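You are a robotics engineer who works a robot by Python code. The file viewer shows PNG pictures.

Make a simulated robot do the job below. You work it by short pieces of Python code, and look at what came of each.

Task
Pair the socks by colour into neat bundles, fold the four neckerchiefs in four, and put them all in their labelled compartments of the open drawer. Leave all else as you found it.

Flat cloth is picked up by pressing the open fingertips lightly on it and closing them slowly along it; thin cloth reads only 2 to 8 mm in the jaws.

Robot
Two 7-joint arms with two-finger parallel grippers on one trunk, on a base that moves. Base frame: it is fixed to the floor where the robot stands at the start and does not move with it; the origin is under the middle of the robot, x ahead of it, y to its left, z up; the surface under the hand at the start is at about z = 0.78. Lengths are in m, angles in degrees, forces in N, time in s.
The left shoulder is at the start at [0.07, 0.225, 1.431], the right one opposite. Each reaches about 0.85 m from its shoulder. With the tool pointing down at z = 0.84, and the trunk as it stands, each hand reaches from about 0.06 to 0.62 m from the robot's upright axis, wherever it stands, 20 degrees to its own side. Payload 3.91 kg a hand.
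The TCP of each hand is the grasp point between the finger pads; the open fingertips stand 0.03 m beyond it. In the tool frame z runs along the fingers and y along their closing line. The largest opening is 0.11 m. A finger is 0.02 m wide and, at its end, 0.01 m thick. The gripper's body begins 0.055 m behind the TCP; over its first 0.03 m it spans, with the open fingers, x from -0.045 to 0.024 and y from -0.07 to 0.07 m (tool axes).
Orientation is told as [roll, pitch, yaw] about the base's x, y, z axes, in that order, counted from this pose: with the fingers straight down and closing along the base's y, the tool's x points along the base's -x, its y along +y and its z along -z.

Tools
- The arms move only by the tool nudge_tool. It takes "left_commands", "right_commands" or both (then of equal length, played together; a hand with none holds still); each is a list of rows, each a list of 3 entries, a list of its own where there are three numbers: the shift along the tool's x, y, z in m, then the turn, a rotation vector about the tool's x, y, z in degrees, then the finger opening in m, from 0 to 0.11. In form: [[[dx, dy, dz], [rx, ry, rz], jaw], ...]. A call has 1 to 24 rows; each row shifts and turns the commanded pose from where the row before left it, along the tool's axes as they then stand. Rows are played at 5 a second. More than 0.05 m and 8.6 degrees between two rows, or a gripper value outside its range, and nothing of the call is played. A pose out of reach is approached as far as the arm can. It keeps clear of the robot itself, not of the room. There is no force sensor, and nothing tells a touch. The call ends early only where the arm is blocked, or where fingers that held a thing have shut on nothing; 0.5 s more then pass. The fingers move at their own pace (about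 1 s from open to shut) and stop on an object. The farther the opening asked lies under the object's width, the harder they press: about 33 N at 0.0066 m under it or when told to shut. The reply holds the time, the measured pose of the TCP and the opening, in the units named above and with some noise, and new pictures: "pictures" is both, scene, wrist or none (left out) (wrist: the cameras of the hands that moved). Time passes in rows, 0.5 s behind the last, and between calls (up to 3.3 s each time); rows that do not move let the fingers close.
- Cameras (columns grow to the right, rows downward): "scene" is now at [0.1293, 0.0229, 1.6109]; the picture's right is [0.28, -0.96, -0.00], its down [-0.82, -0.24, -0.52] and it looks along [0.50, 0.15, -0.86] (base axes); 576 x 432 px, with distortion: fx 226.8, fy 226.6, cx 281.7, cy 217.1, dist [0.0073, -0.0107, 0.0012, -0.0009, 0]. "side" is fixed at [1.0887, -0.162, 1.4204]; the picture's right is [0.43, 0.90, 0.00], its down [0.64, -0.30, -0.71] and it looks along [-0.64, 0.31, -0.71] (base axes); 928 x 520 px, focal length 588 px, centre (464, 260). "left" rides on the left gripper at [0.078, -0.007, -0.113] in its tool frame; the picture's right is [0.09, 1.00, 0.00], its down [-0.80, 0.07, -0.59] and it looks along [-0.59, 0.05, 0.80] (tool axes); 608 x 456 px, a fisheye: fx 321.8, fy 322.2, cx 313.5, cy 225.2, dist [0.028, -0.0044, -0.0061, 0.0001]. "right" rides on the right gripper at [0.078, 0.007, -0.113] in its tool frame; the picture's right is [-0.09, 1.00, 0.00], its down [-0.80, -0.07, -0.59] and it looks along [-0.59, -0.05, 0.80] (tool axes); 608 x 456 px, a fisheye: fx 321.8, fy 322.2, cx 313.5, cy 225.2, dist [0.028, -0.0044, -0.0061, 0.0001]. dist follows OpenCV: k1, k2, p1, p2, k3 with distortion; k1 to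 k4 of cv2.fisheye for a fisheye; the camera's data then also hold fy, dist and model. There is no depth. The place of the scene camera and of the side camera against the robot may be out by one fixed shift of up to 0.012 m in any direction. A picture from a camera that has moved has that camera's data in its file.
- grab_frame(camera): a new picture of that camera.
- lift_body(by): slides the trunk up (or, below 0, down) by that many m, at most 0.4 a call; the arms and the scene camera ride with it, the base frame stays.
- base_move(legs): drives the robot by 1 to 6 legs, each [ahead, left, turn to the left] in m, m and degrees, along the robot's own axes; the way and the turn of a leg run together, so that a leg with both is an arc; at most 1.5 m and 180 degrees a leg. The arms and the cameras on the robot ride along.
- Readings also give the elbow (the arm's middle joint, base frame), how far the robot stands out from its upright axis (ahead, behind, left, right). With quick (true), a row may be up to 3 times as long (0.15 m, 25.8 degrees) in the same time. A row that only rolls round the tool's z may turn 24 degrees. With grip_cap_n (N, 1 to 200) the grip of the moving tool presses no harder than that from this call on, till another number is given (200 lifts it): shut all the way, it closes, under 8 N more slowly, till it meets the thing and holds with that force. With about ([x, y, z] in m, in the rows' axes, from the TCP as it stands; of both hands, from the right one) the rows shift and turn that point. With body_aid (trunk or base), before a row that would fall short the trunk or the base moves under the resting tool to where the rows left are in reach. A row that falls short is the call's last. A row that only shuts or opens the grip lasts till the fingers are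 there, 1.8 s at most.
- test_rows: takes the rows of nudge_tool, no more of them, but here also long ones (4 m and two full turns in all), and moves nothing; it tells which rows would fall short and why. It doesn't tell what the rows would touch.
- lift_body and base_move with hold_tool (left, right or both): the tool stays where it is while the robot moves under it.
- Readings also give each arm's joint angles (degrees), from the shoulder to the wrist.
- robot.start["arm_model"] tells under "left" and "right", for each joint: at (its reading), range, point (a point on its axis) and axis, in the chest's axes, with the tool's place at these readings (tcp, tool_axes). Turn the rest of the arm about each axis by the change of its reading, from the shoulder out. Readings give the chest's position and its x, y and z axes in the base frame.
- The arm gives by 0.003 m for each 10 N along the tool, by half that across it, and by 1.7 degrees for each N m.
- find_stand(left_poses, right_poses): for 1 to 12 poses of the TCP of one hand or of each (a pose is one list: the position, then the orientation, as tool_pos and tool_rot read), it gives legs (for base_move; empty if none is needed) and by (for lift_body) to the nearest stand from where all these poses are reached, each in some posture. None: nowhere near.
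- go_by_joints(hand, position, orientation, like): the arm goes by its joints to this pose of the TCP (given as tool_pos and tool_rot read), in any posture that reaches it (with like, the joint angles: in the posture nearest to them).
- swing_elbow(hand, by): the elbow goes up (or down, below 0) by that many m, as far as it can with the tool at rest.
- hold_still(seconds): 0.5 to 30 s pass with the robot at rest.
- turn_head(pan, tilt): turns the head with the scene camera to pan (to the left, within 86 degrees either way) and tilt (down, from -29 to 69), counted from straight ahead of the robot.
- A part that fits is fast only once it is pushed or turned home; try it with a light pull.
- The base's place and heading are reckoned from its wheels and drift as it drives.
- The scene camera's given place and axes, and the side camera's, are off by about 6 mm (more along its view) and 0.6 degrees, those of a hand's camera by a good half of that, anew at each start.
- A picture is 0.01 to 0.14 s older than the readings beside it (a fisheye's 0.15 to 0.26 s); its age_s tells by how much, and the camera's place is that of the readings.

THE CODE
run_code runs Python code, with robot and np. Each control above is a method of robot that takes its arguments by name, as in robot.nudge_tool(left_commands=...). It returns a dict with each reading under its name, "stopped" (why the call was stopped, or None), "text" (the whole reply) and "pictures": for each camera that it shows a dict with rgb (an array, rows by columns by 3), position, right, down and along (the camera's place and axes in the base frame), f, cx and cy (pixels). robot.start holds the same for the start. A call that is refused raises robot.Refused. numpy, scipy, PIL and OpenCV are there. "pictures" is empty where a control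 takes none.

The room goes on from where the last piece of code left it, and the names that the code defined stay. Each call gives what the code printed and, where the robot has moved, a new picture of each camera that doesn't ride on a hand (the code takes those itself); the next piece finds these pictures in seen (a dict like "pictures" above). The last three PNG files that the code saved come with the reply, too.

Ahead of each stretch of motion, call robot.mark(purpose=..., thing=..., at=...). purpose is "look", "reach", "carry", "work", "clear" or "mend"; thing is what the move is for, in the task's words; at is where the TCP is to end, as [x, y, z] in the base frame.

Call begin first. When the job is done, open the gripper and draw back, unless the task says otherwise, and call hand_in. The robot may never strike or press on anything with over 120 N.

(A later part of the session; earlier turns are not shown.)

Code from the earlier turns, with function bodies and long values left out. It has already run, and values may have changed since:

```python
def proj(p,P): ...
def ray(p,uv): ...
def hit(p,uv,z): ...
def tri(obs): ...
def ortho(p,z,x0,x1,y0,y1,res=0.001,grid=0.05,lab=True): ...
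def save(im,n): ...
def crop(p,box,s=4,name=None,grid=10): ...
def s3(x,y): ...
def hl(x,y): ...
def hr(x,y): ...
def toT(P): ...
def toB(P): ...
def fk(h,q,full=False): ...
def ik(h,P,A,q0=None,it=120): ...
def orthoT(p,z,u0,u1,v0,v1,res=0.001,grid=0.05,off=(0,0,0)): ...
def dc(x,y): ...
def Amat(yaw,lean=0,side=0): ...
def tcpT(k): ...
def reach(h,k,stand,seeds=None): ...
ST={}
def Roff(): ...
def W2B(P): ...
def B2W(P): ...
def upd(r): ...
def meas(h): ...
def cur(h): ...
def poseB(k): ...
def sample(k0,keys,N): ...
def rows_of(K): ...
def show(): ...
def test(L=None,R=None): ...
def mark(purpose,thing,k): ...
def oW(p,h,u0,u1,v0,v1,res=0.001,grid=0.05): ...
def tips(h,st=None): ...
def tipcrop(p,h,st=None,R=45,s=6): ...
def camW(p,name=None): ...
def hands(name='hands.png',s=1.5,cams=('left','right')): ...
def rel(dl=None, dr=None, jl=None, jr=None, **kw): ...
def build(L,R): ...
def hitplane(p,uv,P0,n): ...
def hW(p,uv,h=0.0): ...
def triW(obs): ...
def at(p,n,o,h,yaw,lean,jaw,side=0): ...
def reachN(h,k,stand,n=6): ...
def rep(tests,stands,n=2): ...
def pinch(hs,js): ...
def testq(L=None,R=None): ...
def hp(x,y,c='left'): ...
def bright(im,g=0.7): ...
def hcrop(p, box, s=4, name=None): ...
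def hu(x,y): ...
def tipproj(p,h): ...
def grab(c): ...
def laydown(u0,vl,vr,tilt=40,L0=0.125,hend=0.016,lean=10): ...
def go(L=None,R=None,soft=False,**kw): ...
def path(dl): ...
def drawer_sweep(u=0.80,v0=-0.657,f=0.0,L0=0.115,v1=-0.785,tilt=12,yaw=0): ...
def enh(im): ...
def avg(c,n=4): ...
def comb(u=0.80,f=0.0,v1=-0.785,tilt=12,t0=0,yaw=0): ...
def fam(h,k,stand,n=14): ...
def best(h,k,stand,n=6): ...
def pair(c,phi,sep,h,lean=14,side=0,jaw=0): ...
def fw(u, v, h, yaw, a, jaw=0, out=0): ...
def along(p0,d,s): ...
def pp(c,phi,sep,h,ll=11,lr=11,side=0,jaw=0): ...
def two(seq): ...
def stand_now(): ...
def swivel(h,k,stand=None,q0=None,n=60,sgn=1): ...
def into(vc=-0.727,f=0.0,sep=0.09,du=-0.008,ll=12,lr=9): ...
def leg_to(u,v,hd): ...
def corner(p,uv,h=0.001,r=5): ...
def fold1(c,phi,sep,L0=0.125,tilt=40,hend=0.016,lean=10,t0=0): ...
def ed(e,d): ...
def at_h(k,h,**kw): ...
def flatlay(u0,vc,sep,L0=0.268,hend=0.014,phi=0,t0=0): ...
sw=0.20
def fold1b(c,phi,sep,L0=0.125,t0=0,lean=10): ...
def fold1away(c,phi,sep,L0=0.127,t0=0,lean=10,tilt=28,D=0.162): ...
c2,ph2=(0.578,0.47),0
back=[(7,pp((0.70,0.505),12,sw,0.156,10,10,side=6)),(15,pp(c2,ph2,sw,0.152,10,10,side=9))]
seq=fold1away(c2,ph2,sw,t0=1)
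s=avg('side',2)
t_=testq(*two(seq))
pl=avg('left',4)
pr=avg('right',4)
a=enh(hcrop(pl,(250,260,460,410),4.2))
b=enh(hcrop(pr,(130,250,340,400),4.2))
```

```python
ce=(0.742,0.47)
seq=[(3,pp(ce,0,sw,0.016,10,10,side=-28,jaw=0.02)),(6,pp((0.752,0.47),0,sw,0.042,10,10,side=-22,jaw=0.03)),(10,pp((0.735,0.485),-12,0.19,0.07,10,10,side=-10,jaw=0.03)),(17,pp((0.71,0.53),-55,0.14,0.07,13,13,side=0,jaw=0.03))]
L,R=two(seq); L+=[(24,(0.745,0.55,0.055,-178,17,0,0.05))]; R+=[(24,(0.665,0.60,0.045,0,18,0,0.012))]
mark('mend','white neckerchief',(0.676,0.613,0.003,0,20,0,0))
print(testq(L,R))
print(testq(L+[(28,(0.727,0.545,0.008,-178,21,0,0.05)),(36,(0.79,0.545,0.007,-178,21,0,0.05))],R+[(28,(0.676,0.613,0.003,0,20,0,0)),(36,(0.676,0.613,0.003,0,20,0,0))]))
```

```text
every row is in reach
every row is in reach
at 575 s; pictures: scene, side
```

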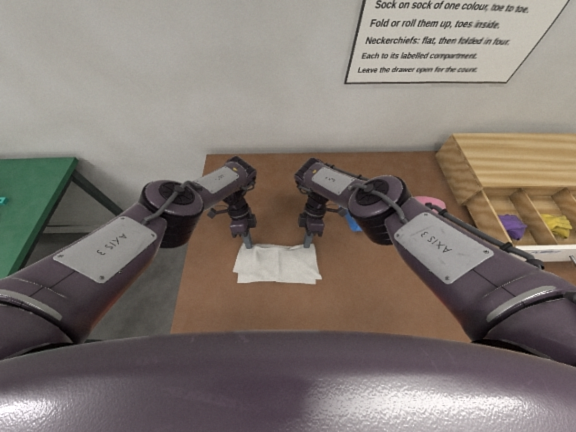

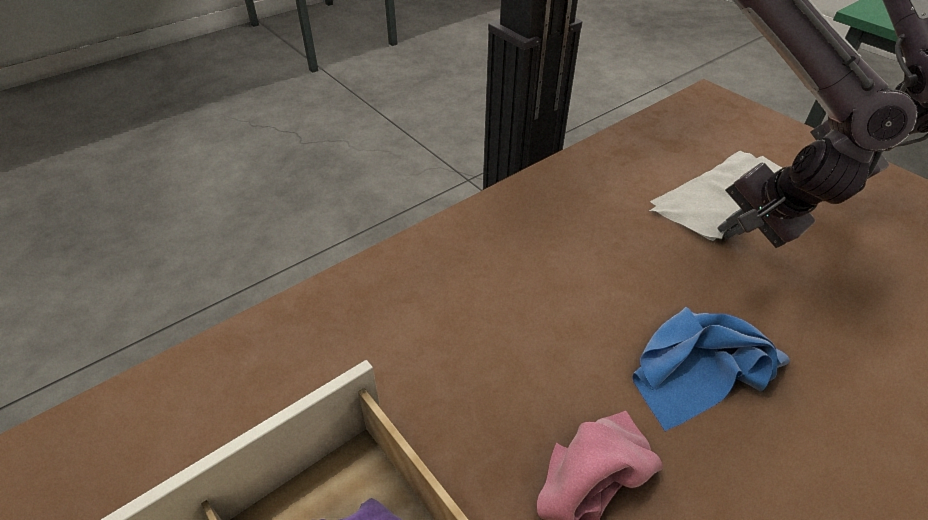

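```python
go(L,R); show()
pl=avg('left',3); pr=avg('right',3)
a=oW(pl,0.001,0.56,0.82,0.31,0.67,0.0006,0.02); b=oW(pr,0.001,0.56,0.82,0.31,0.67,0.0006,0.02); save(bright(np.hstack([a,b])),'a.png')
P=hands('b.png',1.5)
```

```text
left off [-2.4  1.   2.2] [0.1 0.4 0.3] w 0.0501
   right off [-1.6  0.9  1.3] [-0.3 -0.1  0. ] w 0.0112
left uvh [0.7426 0.551  0.0572] ypr [-177.9   17.4    0.3] w 0.0501 q [79.3, 9.7, -125.2, 64.5, -60.2, 20.4, -29.3]
right uvh [0.6634 0.6009 0.0463] ypr [-0.3 17.9  0. ] w 0.0112 q [43.7, -7.8, -89.4, 68.5, -64.0, -61.3, 150.3]
t 580.1 base [0.294 0.462] -0.6 chest z 1.3624 stopped None
at 580 s; pictures: scene, side, a.png, b.png
```

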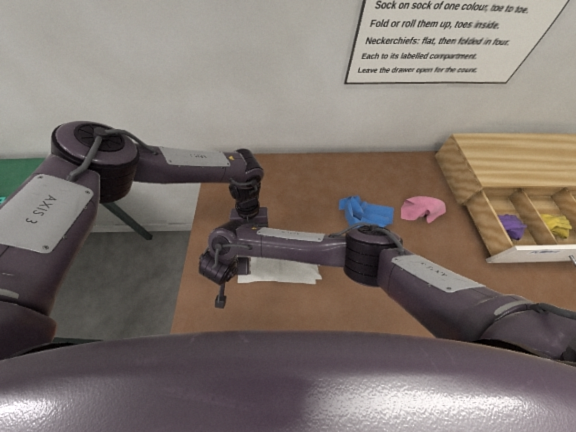

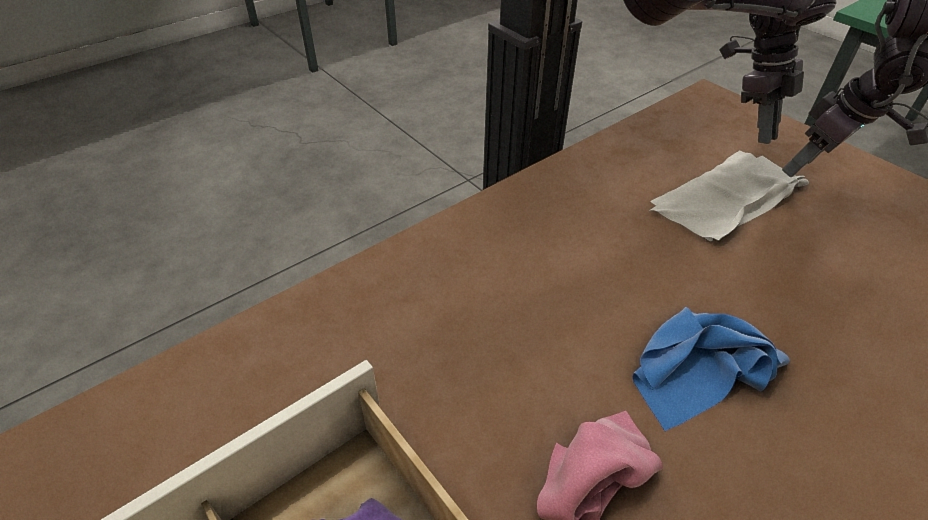

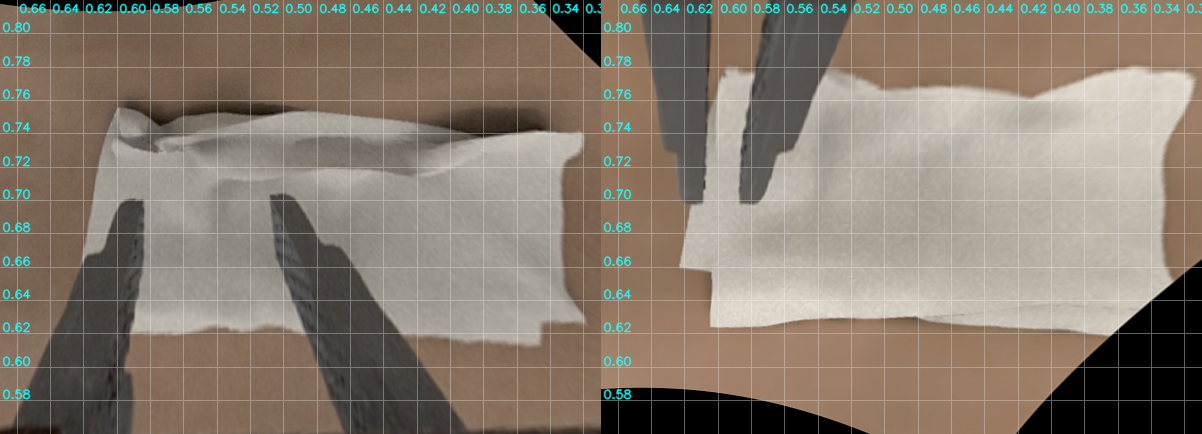

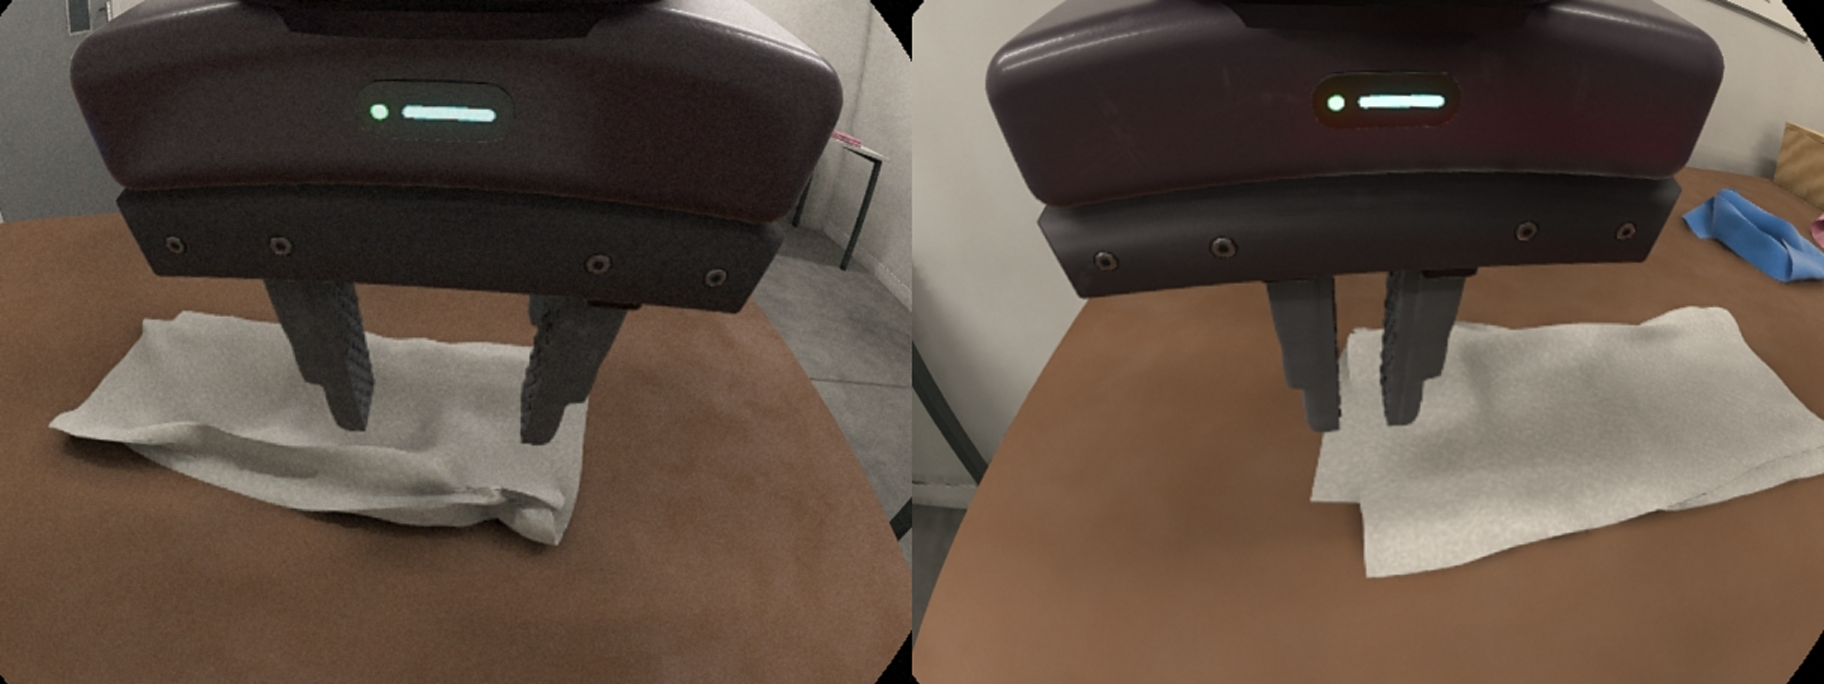

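```python
kp=(0.677,0.6145,0.003,0,20,0,0)
go([(8,(0.728,0.545,0.032,-178,21,0,0.05))],[(4,at_h(kp,0.016,u=0.674,v=0.612)),(8,kp)])
pr=grab('right'); a=hcrop(pr,(200,200,400,400),3)
L=[(4,(0.726,0.545,0.010,-178,21,0,0.05)),(7,(0.737,0.545,0.007,-178,21,0,0.05)),(15,(0.79,0.545,0.007,-178,21,0,0.05))]
print(testq(L,None)); go(L,None); show()
pl=avg('left',2); pr=avg('right',2)
save(np.hstack([a,hcrop(pr,(200,200,400,400),3)]),'a.png')
P=hands('b.png',1.5)
```

```text
left off [-0.7 -0.  -0.1] [-0.1 -0.2  0. ] w 0.0501
   right off [0.3 0.1 1.5] [ 0.2  0.1 -0. ] w 0.0
left hand would fall short: row 13, 14 (row 13: joint 3 at its end (1 is at the shoulder); short by 0.005 m and 0.0 degrees; another posture of the arm reaches the last pose; with body_aid the robot looks for a place from which th
   left off [-10.5   0.7   0.7] [ 0.  -0.1 -0.1] w 0.0501
['left hand out of reach, approached as far as the arm can: row 13 (row 13: joint 3 at its end (1 is at the shoulder); short by 0.005 m and 0.0 degrees)']
left uvh [0.7795 0.5457 0.0077] ypr [-1.78e+02  2.09e+01 -1.00e-01] w 0.0501 q [64.3, -12.1, -143.0, 18.0, -61.4, 46.5, -42.7]
right uvh [0.6773 0.6147 0.0045] ypr [ 0.2 20.1 -0. ] w 0.0 q [44.2, -11.9, -97.3, 58.0, -49.5, -56.1, 141.7]
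t 585.6 base [0.294 0.462] -0.6 chest z 1.3619 stopped None
at 586 s; pictures: scene, side, a.png, b.png
```

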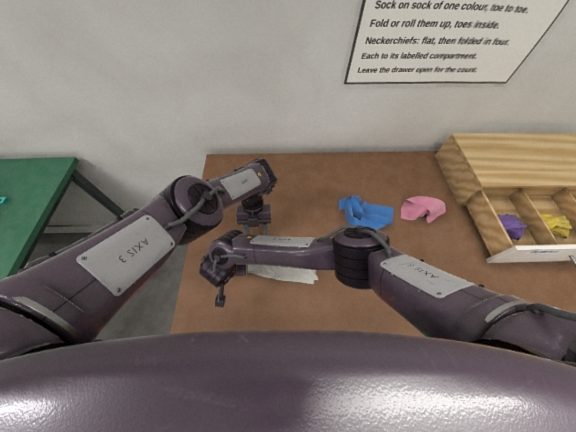

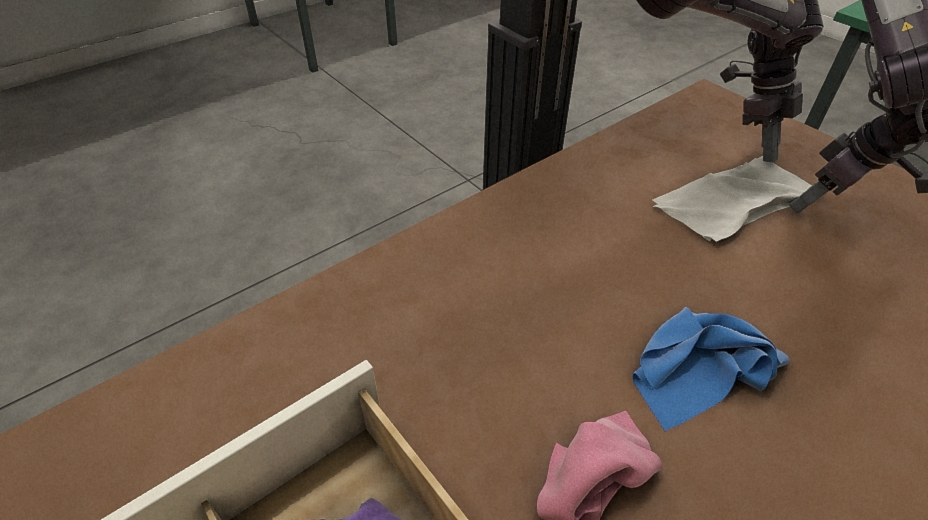

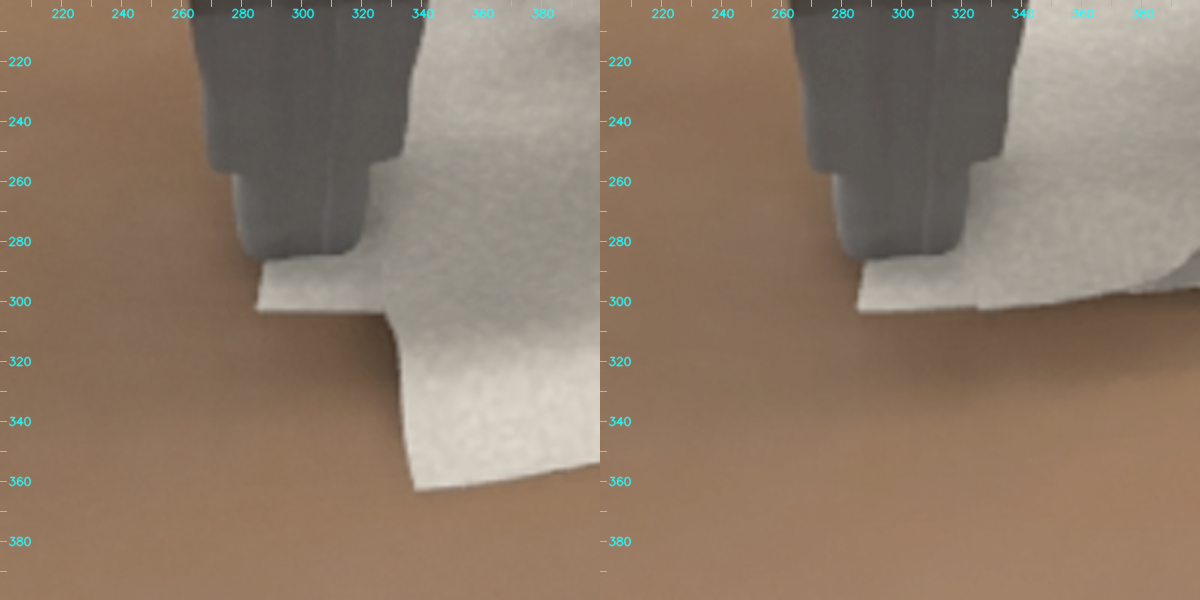

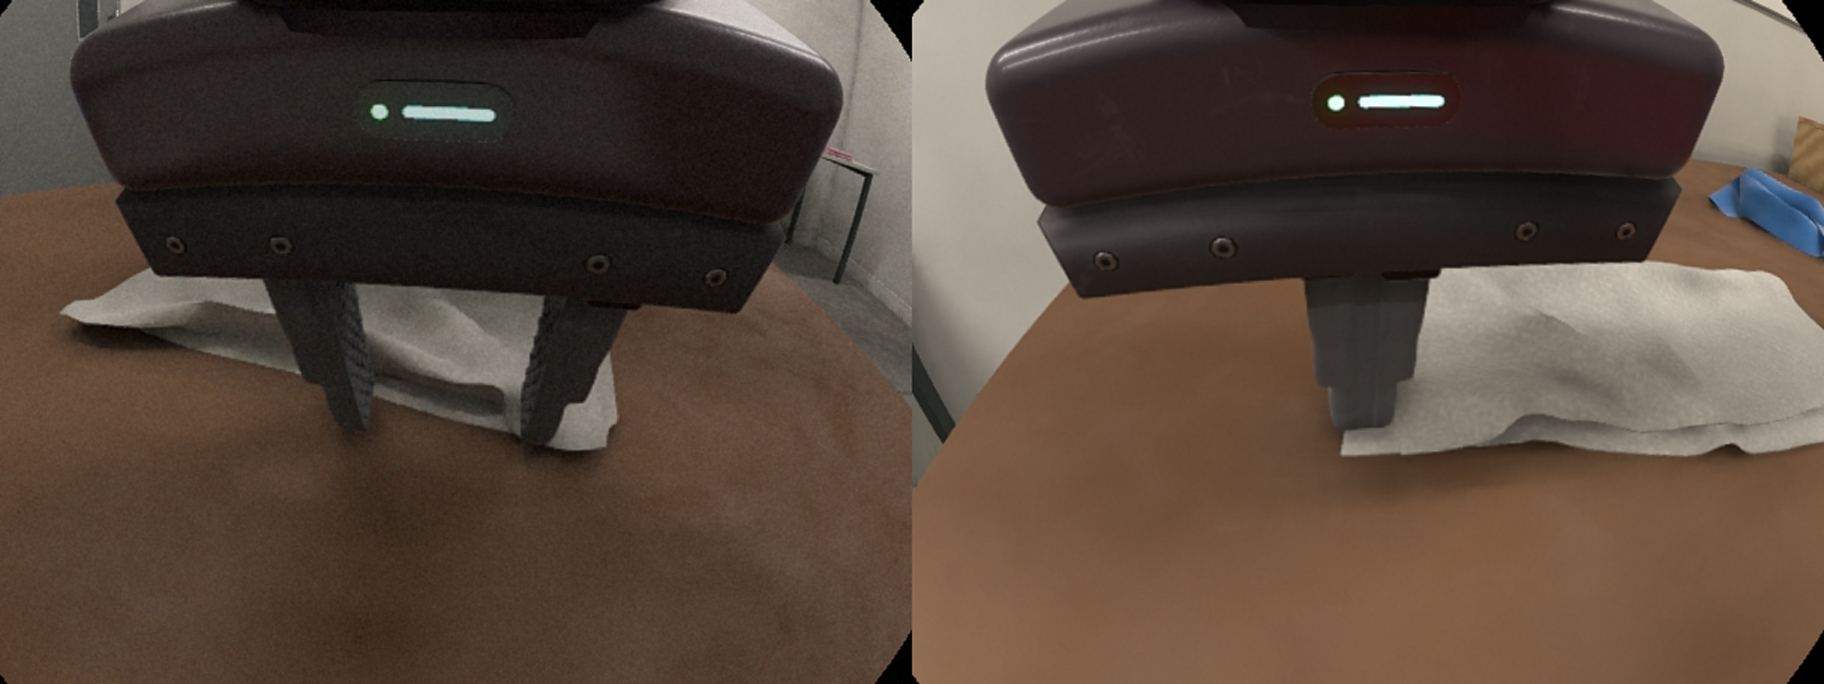

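```python
l,r_=pp((0.695,0.47),-95,0.11,0.065,10,10,jaw=0.04)
mark('reach','white neckerchief',at_h(r_,0.002))
L=[(3,(0.775,0.545,0.032,-178,18,0,0.05)),(7,(0.765,0.51,0.058,-181,13,0,0.045)),(12,l)]
R=[(3,(0.675,0.616,0.028,0,20,0,0.0)),(7,(0.655,0.555,0.056,-2,15,0,0.03)),(12,r_)]
print(testq(L,R)); go(L,R); show()
pl=avg('left',4); pr=avg('right',4)
a=oW(pl,0.001,0.58,0.82,0.30,0.66,0.0005,0.02); b=oW(pr,0.001,0.58,0.82,0.30,0.66,0.0005,0.02); save(enh(np.hstack([a,b])),'a.png')
P=hands('b.png',1.5)
```

```text
every row is in reach
   left off [ 0.2 -0.8 -0.4] [0.2 0.2 0.2] w 0.0413
   right off [-0.4 -1.  -0.8] [-0.2 -0.1  0.1] w 0.0409
left uvh [0.75   0.4644 0.0646] ypr [-184.8   10.2    0.2] w 0.0413 q [74.5, 0.6, -114.2, 59.1, -66.7, 7.1, -33.3]
right uvh [0.6398 0.4738 0.0642] ypr [-5.2  9.9  0.1] w 0.0409 q [14.6, 7.9, -49.7, 91.6, -83.1, -82.0, 137.4]
t 589.4 base [0.294 0.462] -0.6 chest z 1.3626 stopped None
at 589 s; pictures: scene, side, a.png, b.png
```

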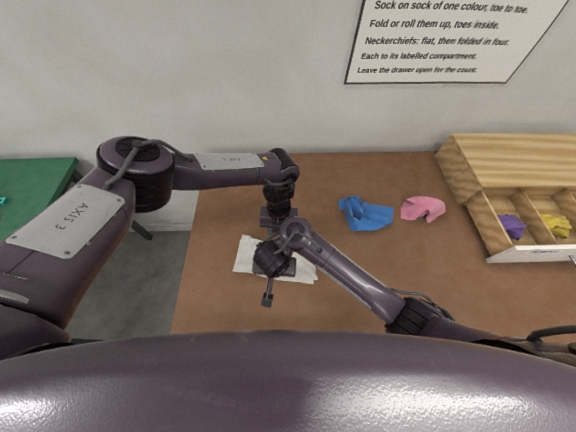

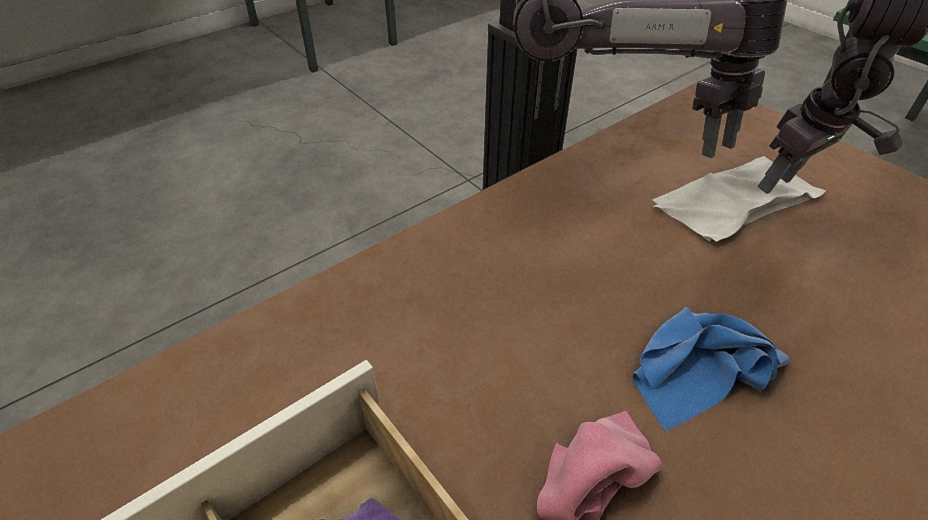

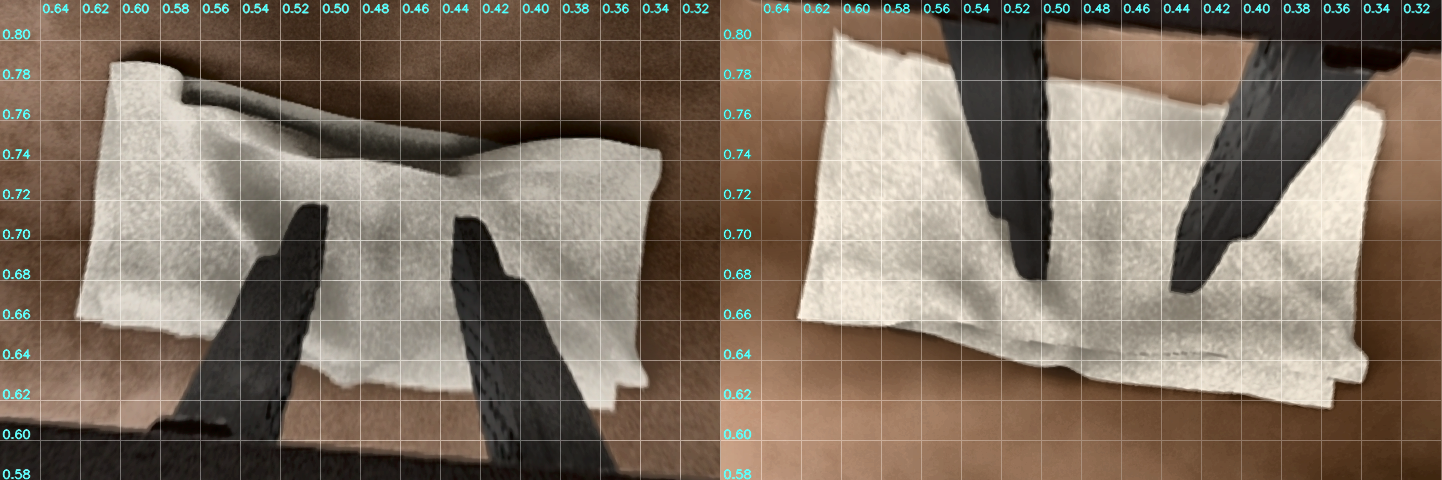

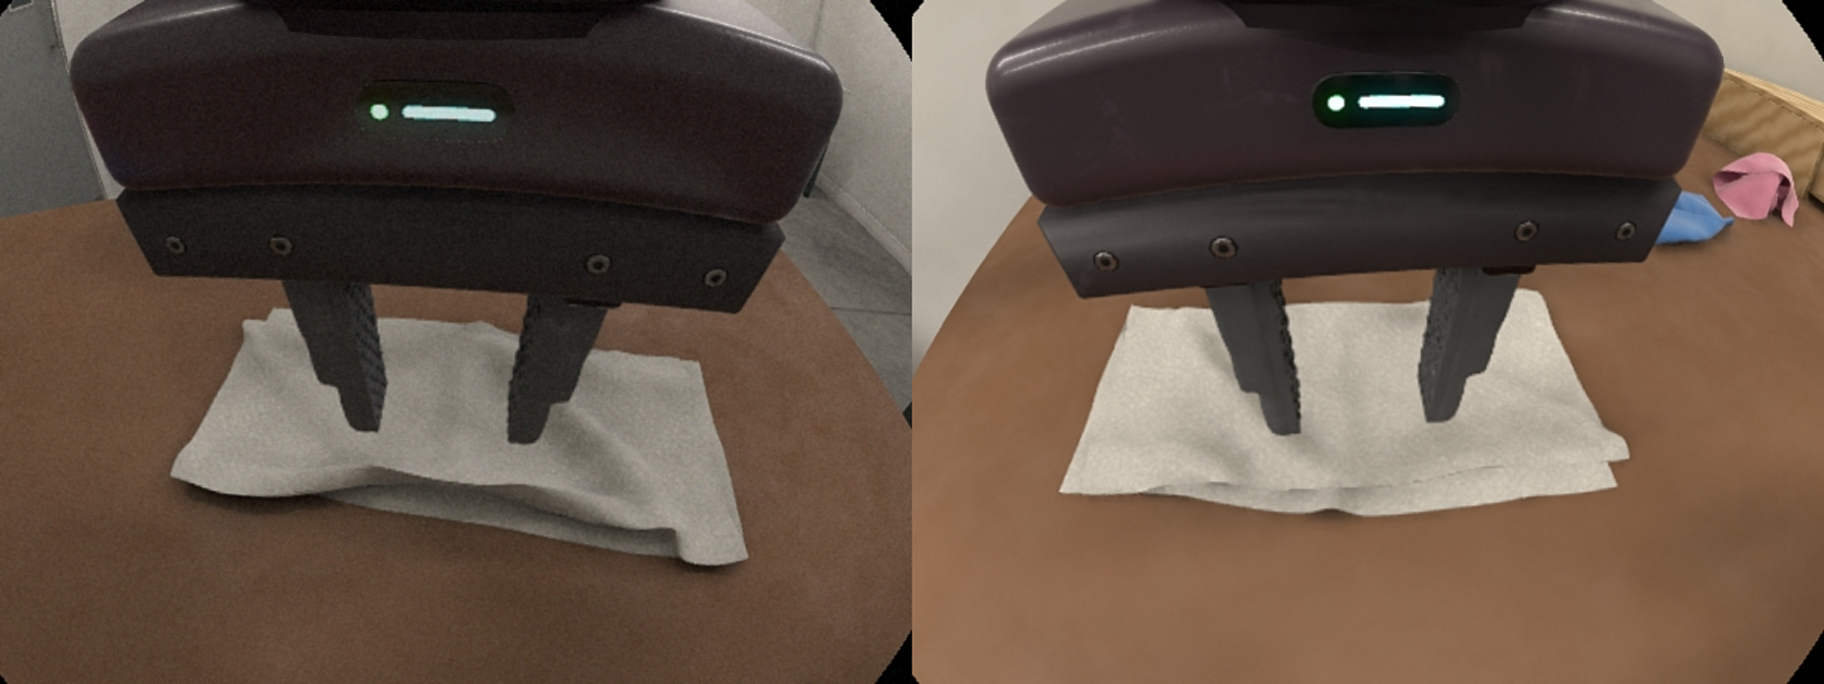

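```python
c0=(0.7005,0.473); phi=-97; sep=0.086
seq=[(5,pp(c0,phi,sep+0.006,0.028,13,14,jaw=0.04)),(10,pp(c0,phi,sep,0.0013,13,14,jaw=0.04))]
lift=[(3,pp(c0,phi,sep-0.001,0.015,13,14)),(9,pp((0.70,0.468),phi+14,sep,0.085,13,14,side=2)),(16,pp((0.70,0.44),phi+52,sep,0.15,13,12,side=9)),(24,pp((0.70,0.40),-4,sep,0.18,13,11,side=15))]
print(testq(*two(seq))); print(testq(*two(seq+[(10+t,k) for t,k in lift])))
go(*two(seq))
pinch('lr',[0.03,0.02,0.012,0]); show()
P=hands('b.png',1.5)
```

```text
every row is in reach
every row is in reach
   left off [ 1.  -0.3  1.9] [ 0.1 -0.5 -0.1] w 0.04
   right off [ 0.1 -0.1  2.6] [ 0.2 -0.   0.1] w 0.0381
pinch 0.0063 0.0021 7.4
left uvh [0.7438 0.4667 0.0034] ypr [-1.87e+02  1.29e+01  1.00e-01] w 0.0063 q [66.5, -7.9, -120.6, 40.2, -63.5, 13.3, -42.3]
right uvh [0.6585 0.4789 0.0042] ypr [-6.9 14.4  0.3] w 0.0021 q [27.4, 15.3, -74.6, 85.1, -48.4, -68.2, 126.8]
t 599.3 base [0.294 0.462] -0.6 chest z 1.3615 stopped None
at 599 s; pictures: scene, side, b.png
```

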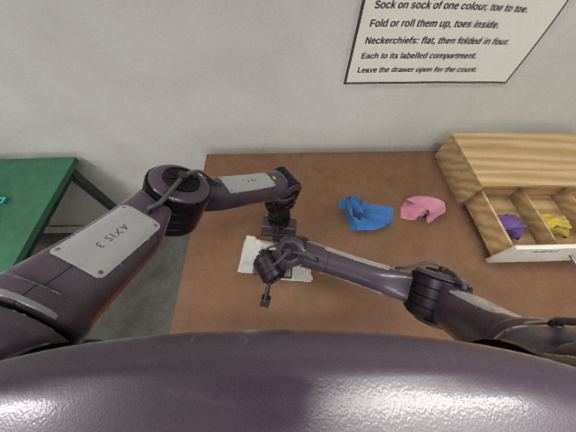

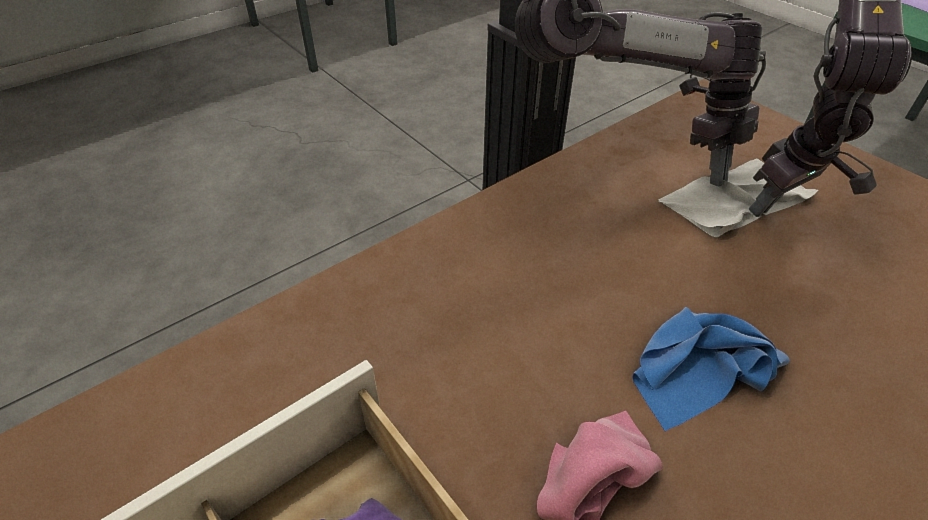

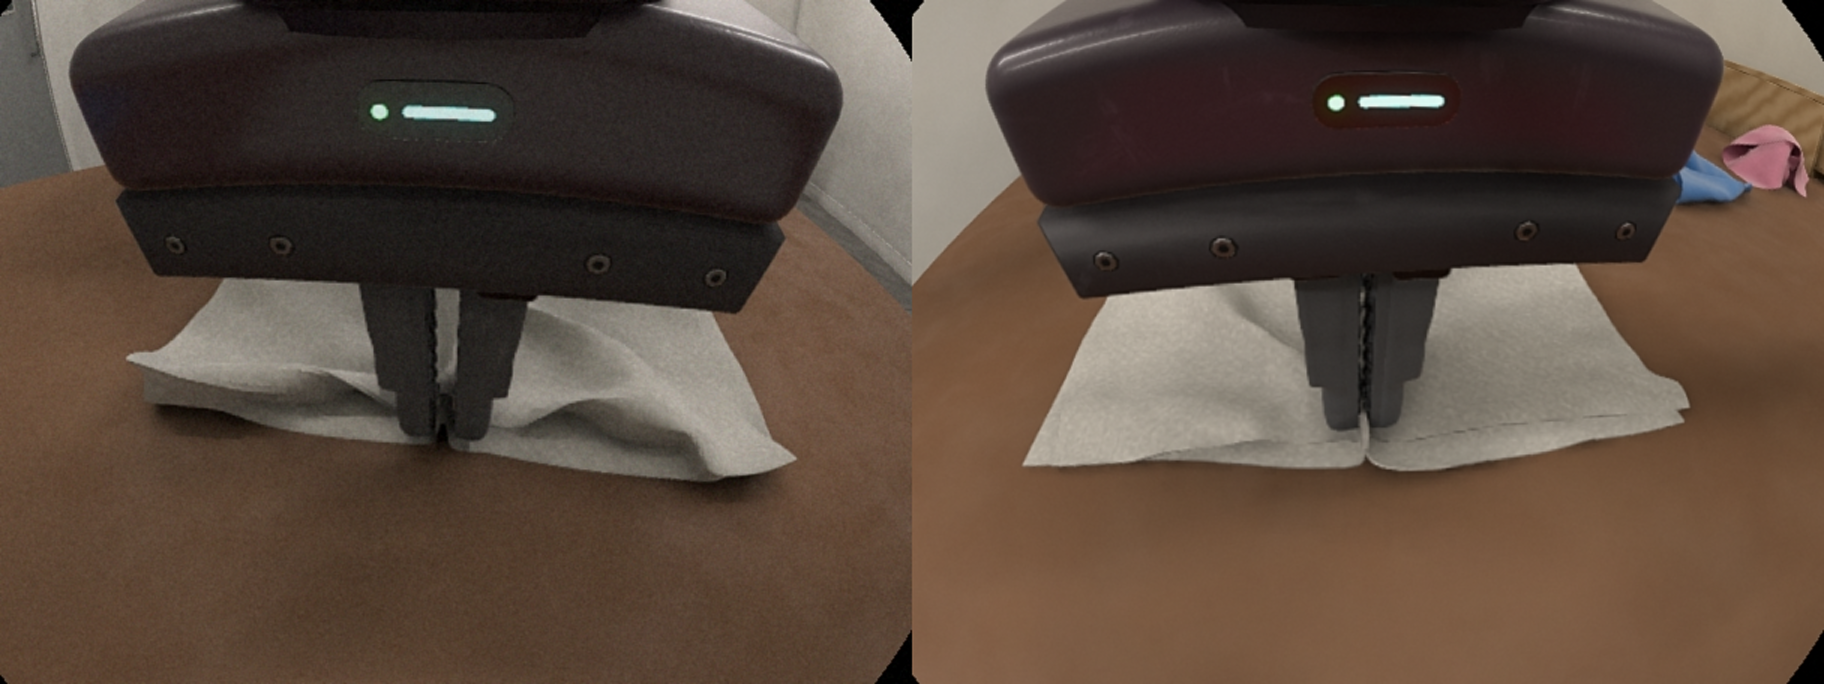

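```python
mark('work','white neckerchief',lift[-1][1][1])
go(*two([(5,pp(c0,phi,sep-0.001,0.035,13,14))]))
P=hands('b.png',1.5); print(ST['left_width'],ST['right_width'])
```

```text
left off [-0.3  0.9 -0.2] [ 0.2 -0.1 -0.6] w 0.0063
   right off [-0.4 -1.1  0.3] [-0.2 -0.4 -0.3] w 0.0021
0.0063 0.0021
at 601 s; pictures: scene, side, b.png
```

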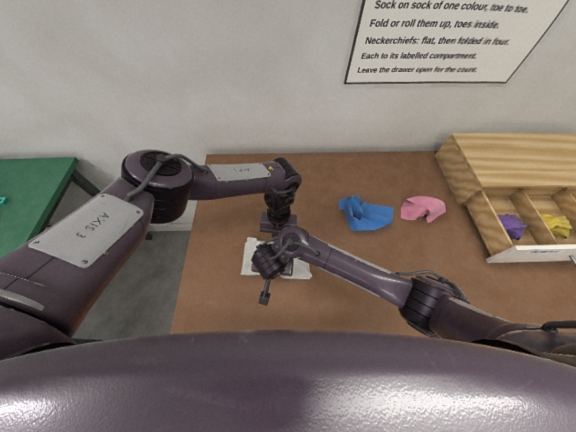

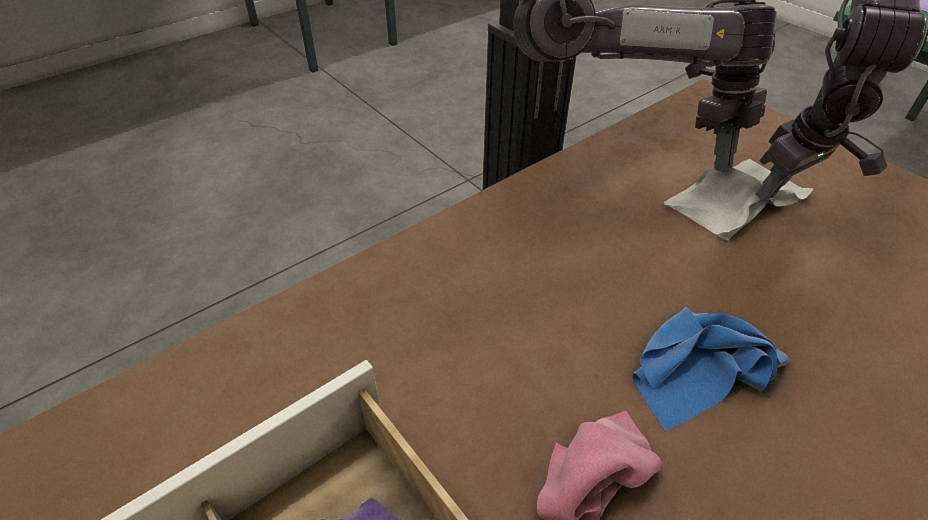

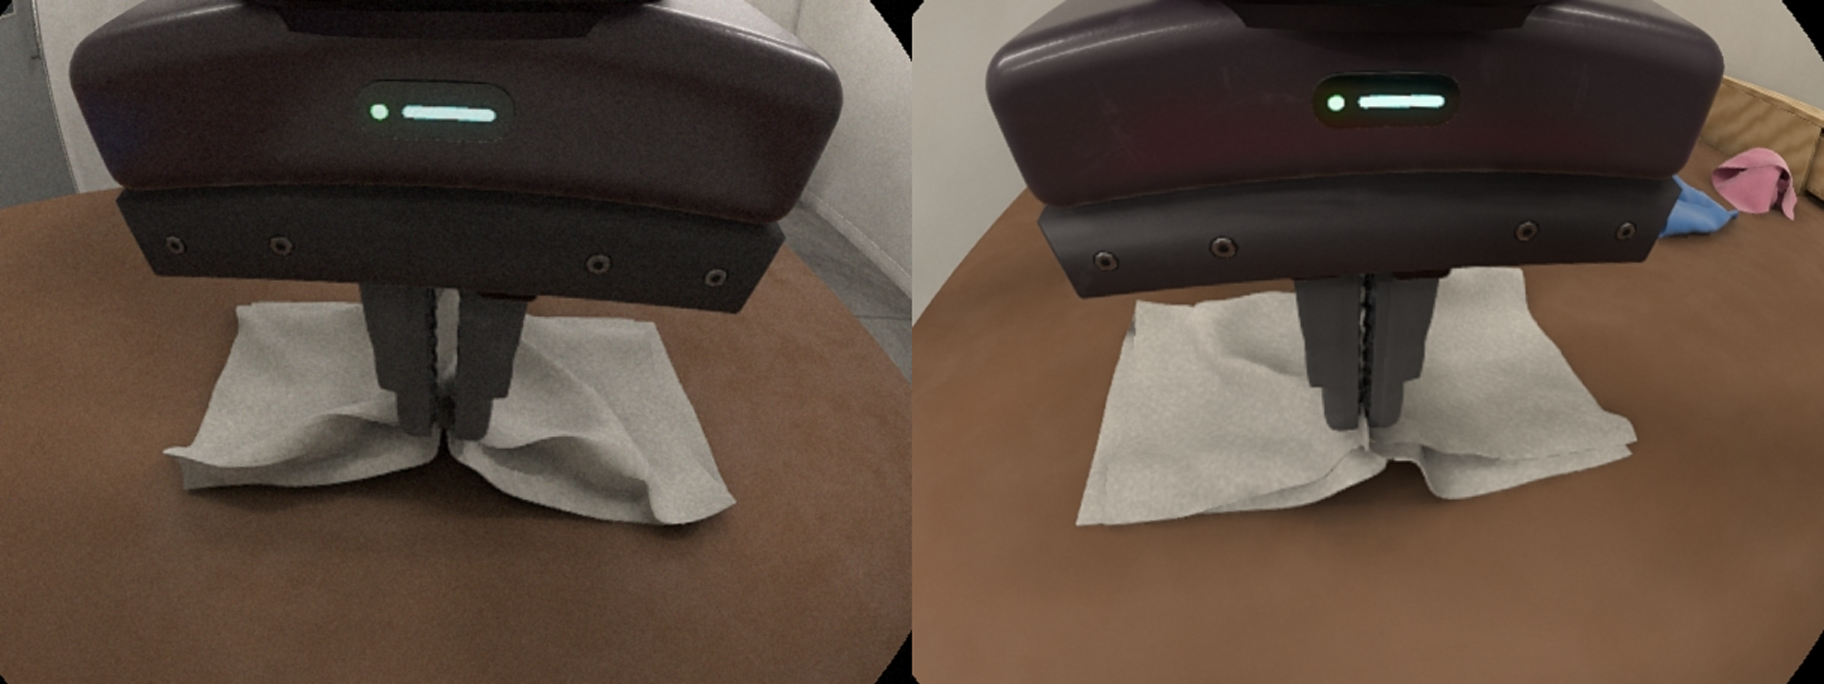

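```python
pr=avg('right',6); pl=avg('left',6)
a=hcrop(pr,(230,240,400,350),7); b=enh(a); save(np.vstack([a,b]),'a.png')
```

```text
at 601 s; pictures: a.png
```

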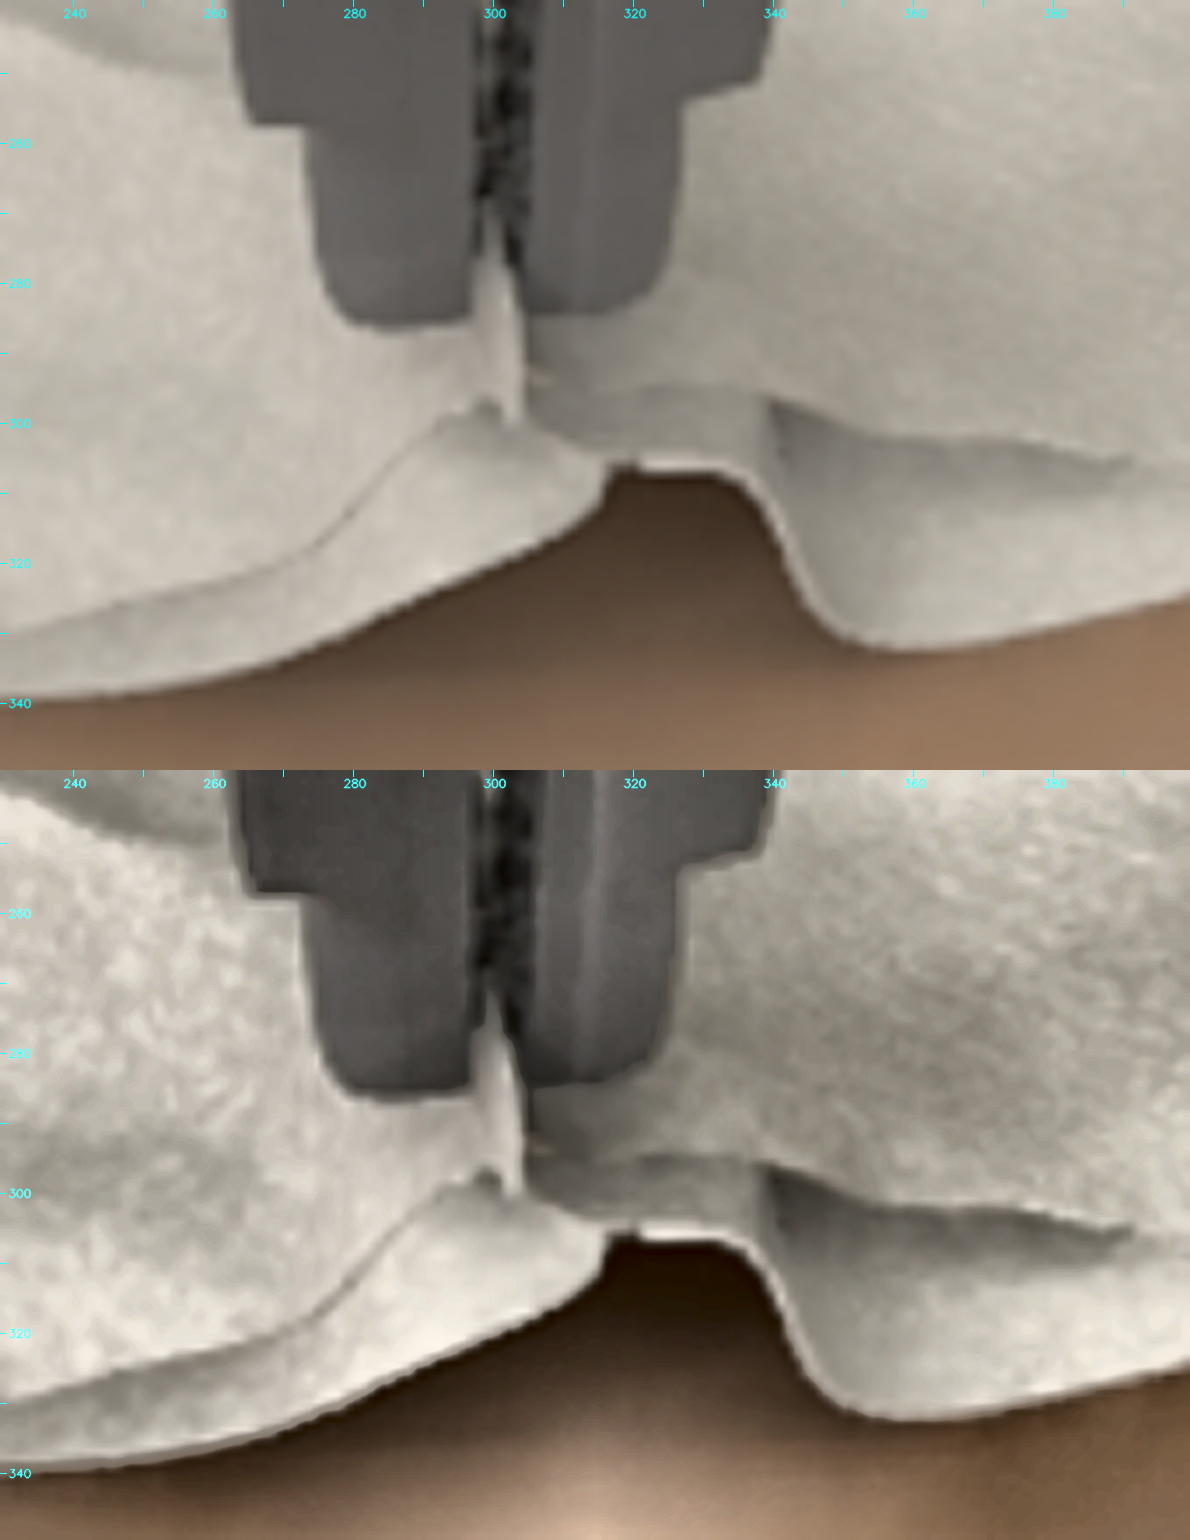

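```python
go(*two([(6,pp((0.70,0.472),phi+4,sep,0.08,13,14,side=1))]))
P=hands('b.png',1.5); print(ST['left_width'],ST['right_width'])
pr=avg('right',4); save(enh(hcrop(pr,(200,240,420,400),5.5)),'a.png')
```

```text
left off [ 0.1 -0.   0.2] [-0.4 -0.1  0. ] w 0.0063
   right off [-0.   0.5  0.2] [ 0.1 -0.2  0.1] w 0.0021
0.0063 0.0021
at 602 s; pictures: scene, side, b.png, a.png
```

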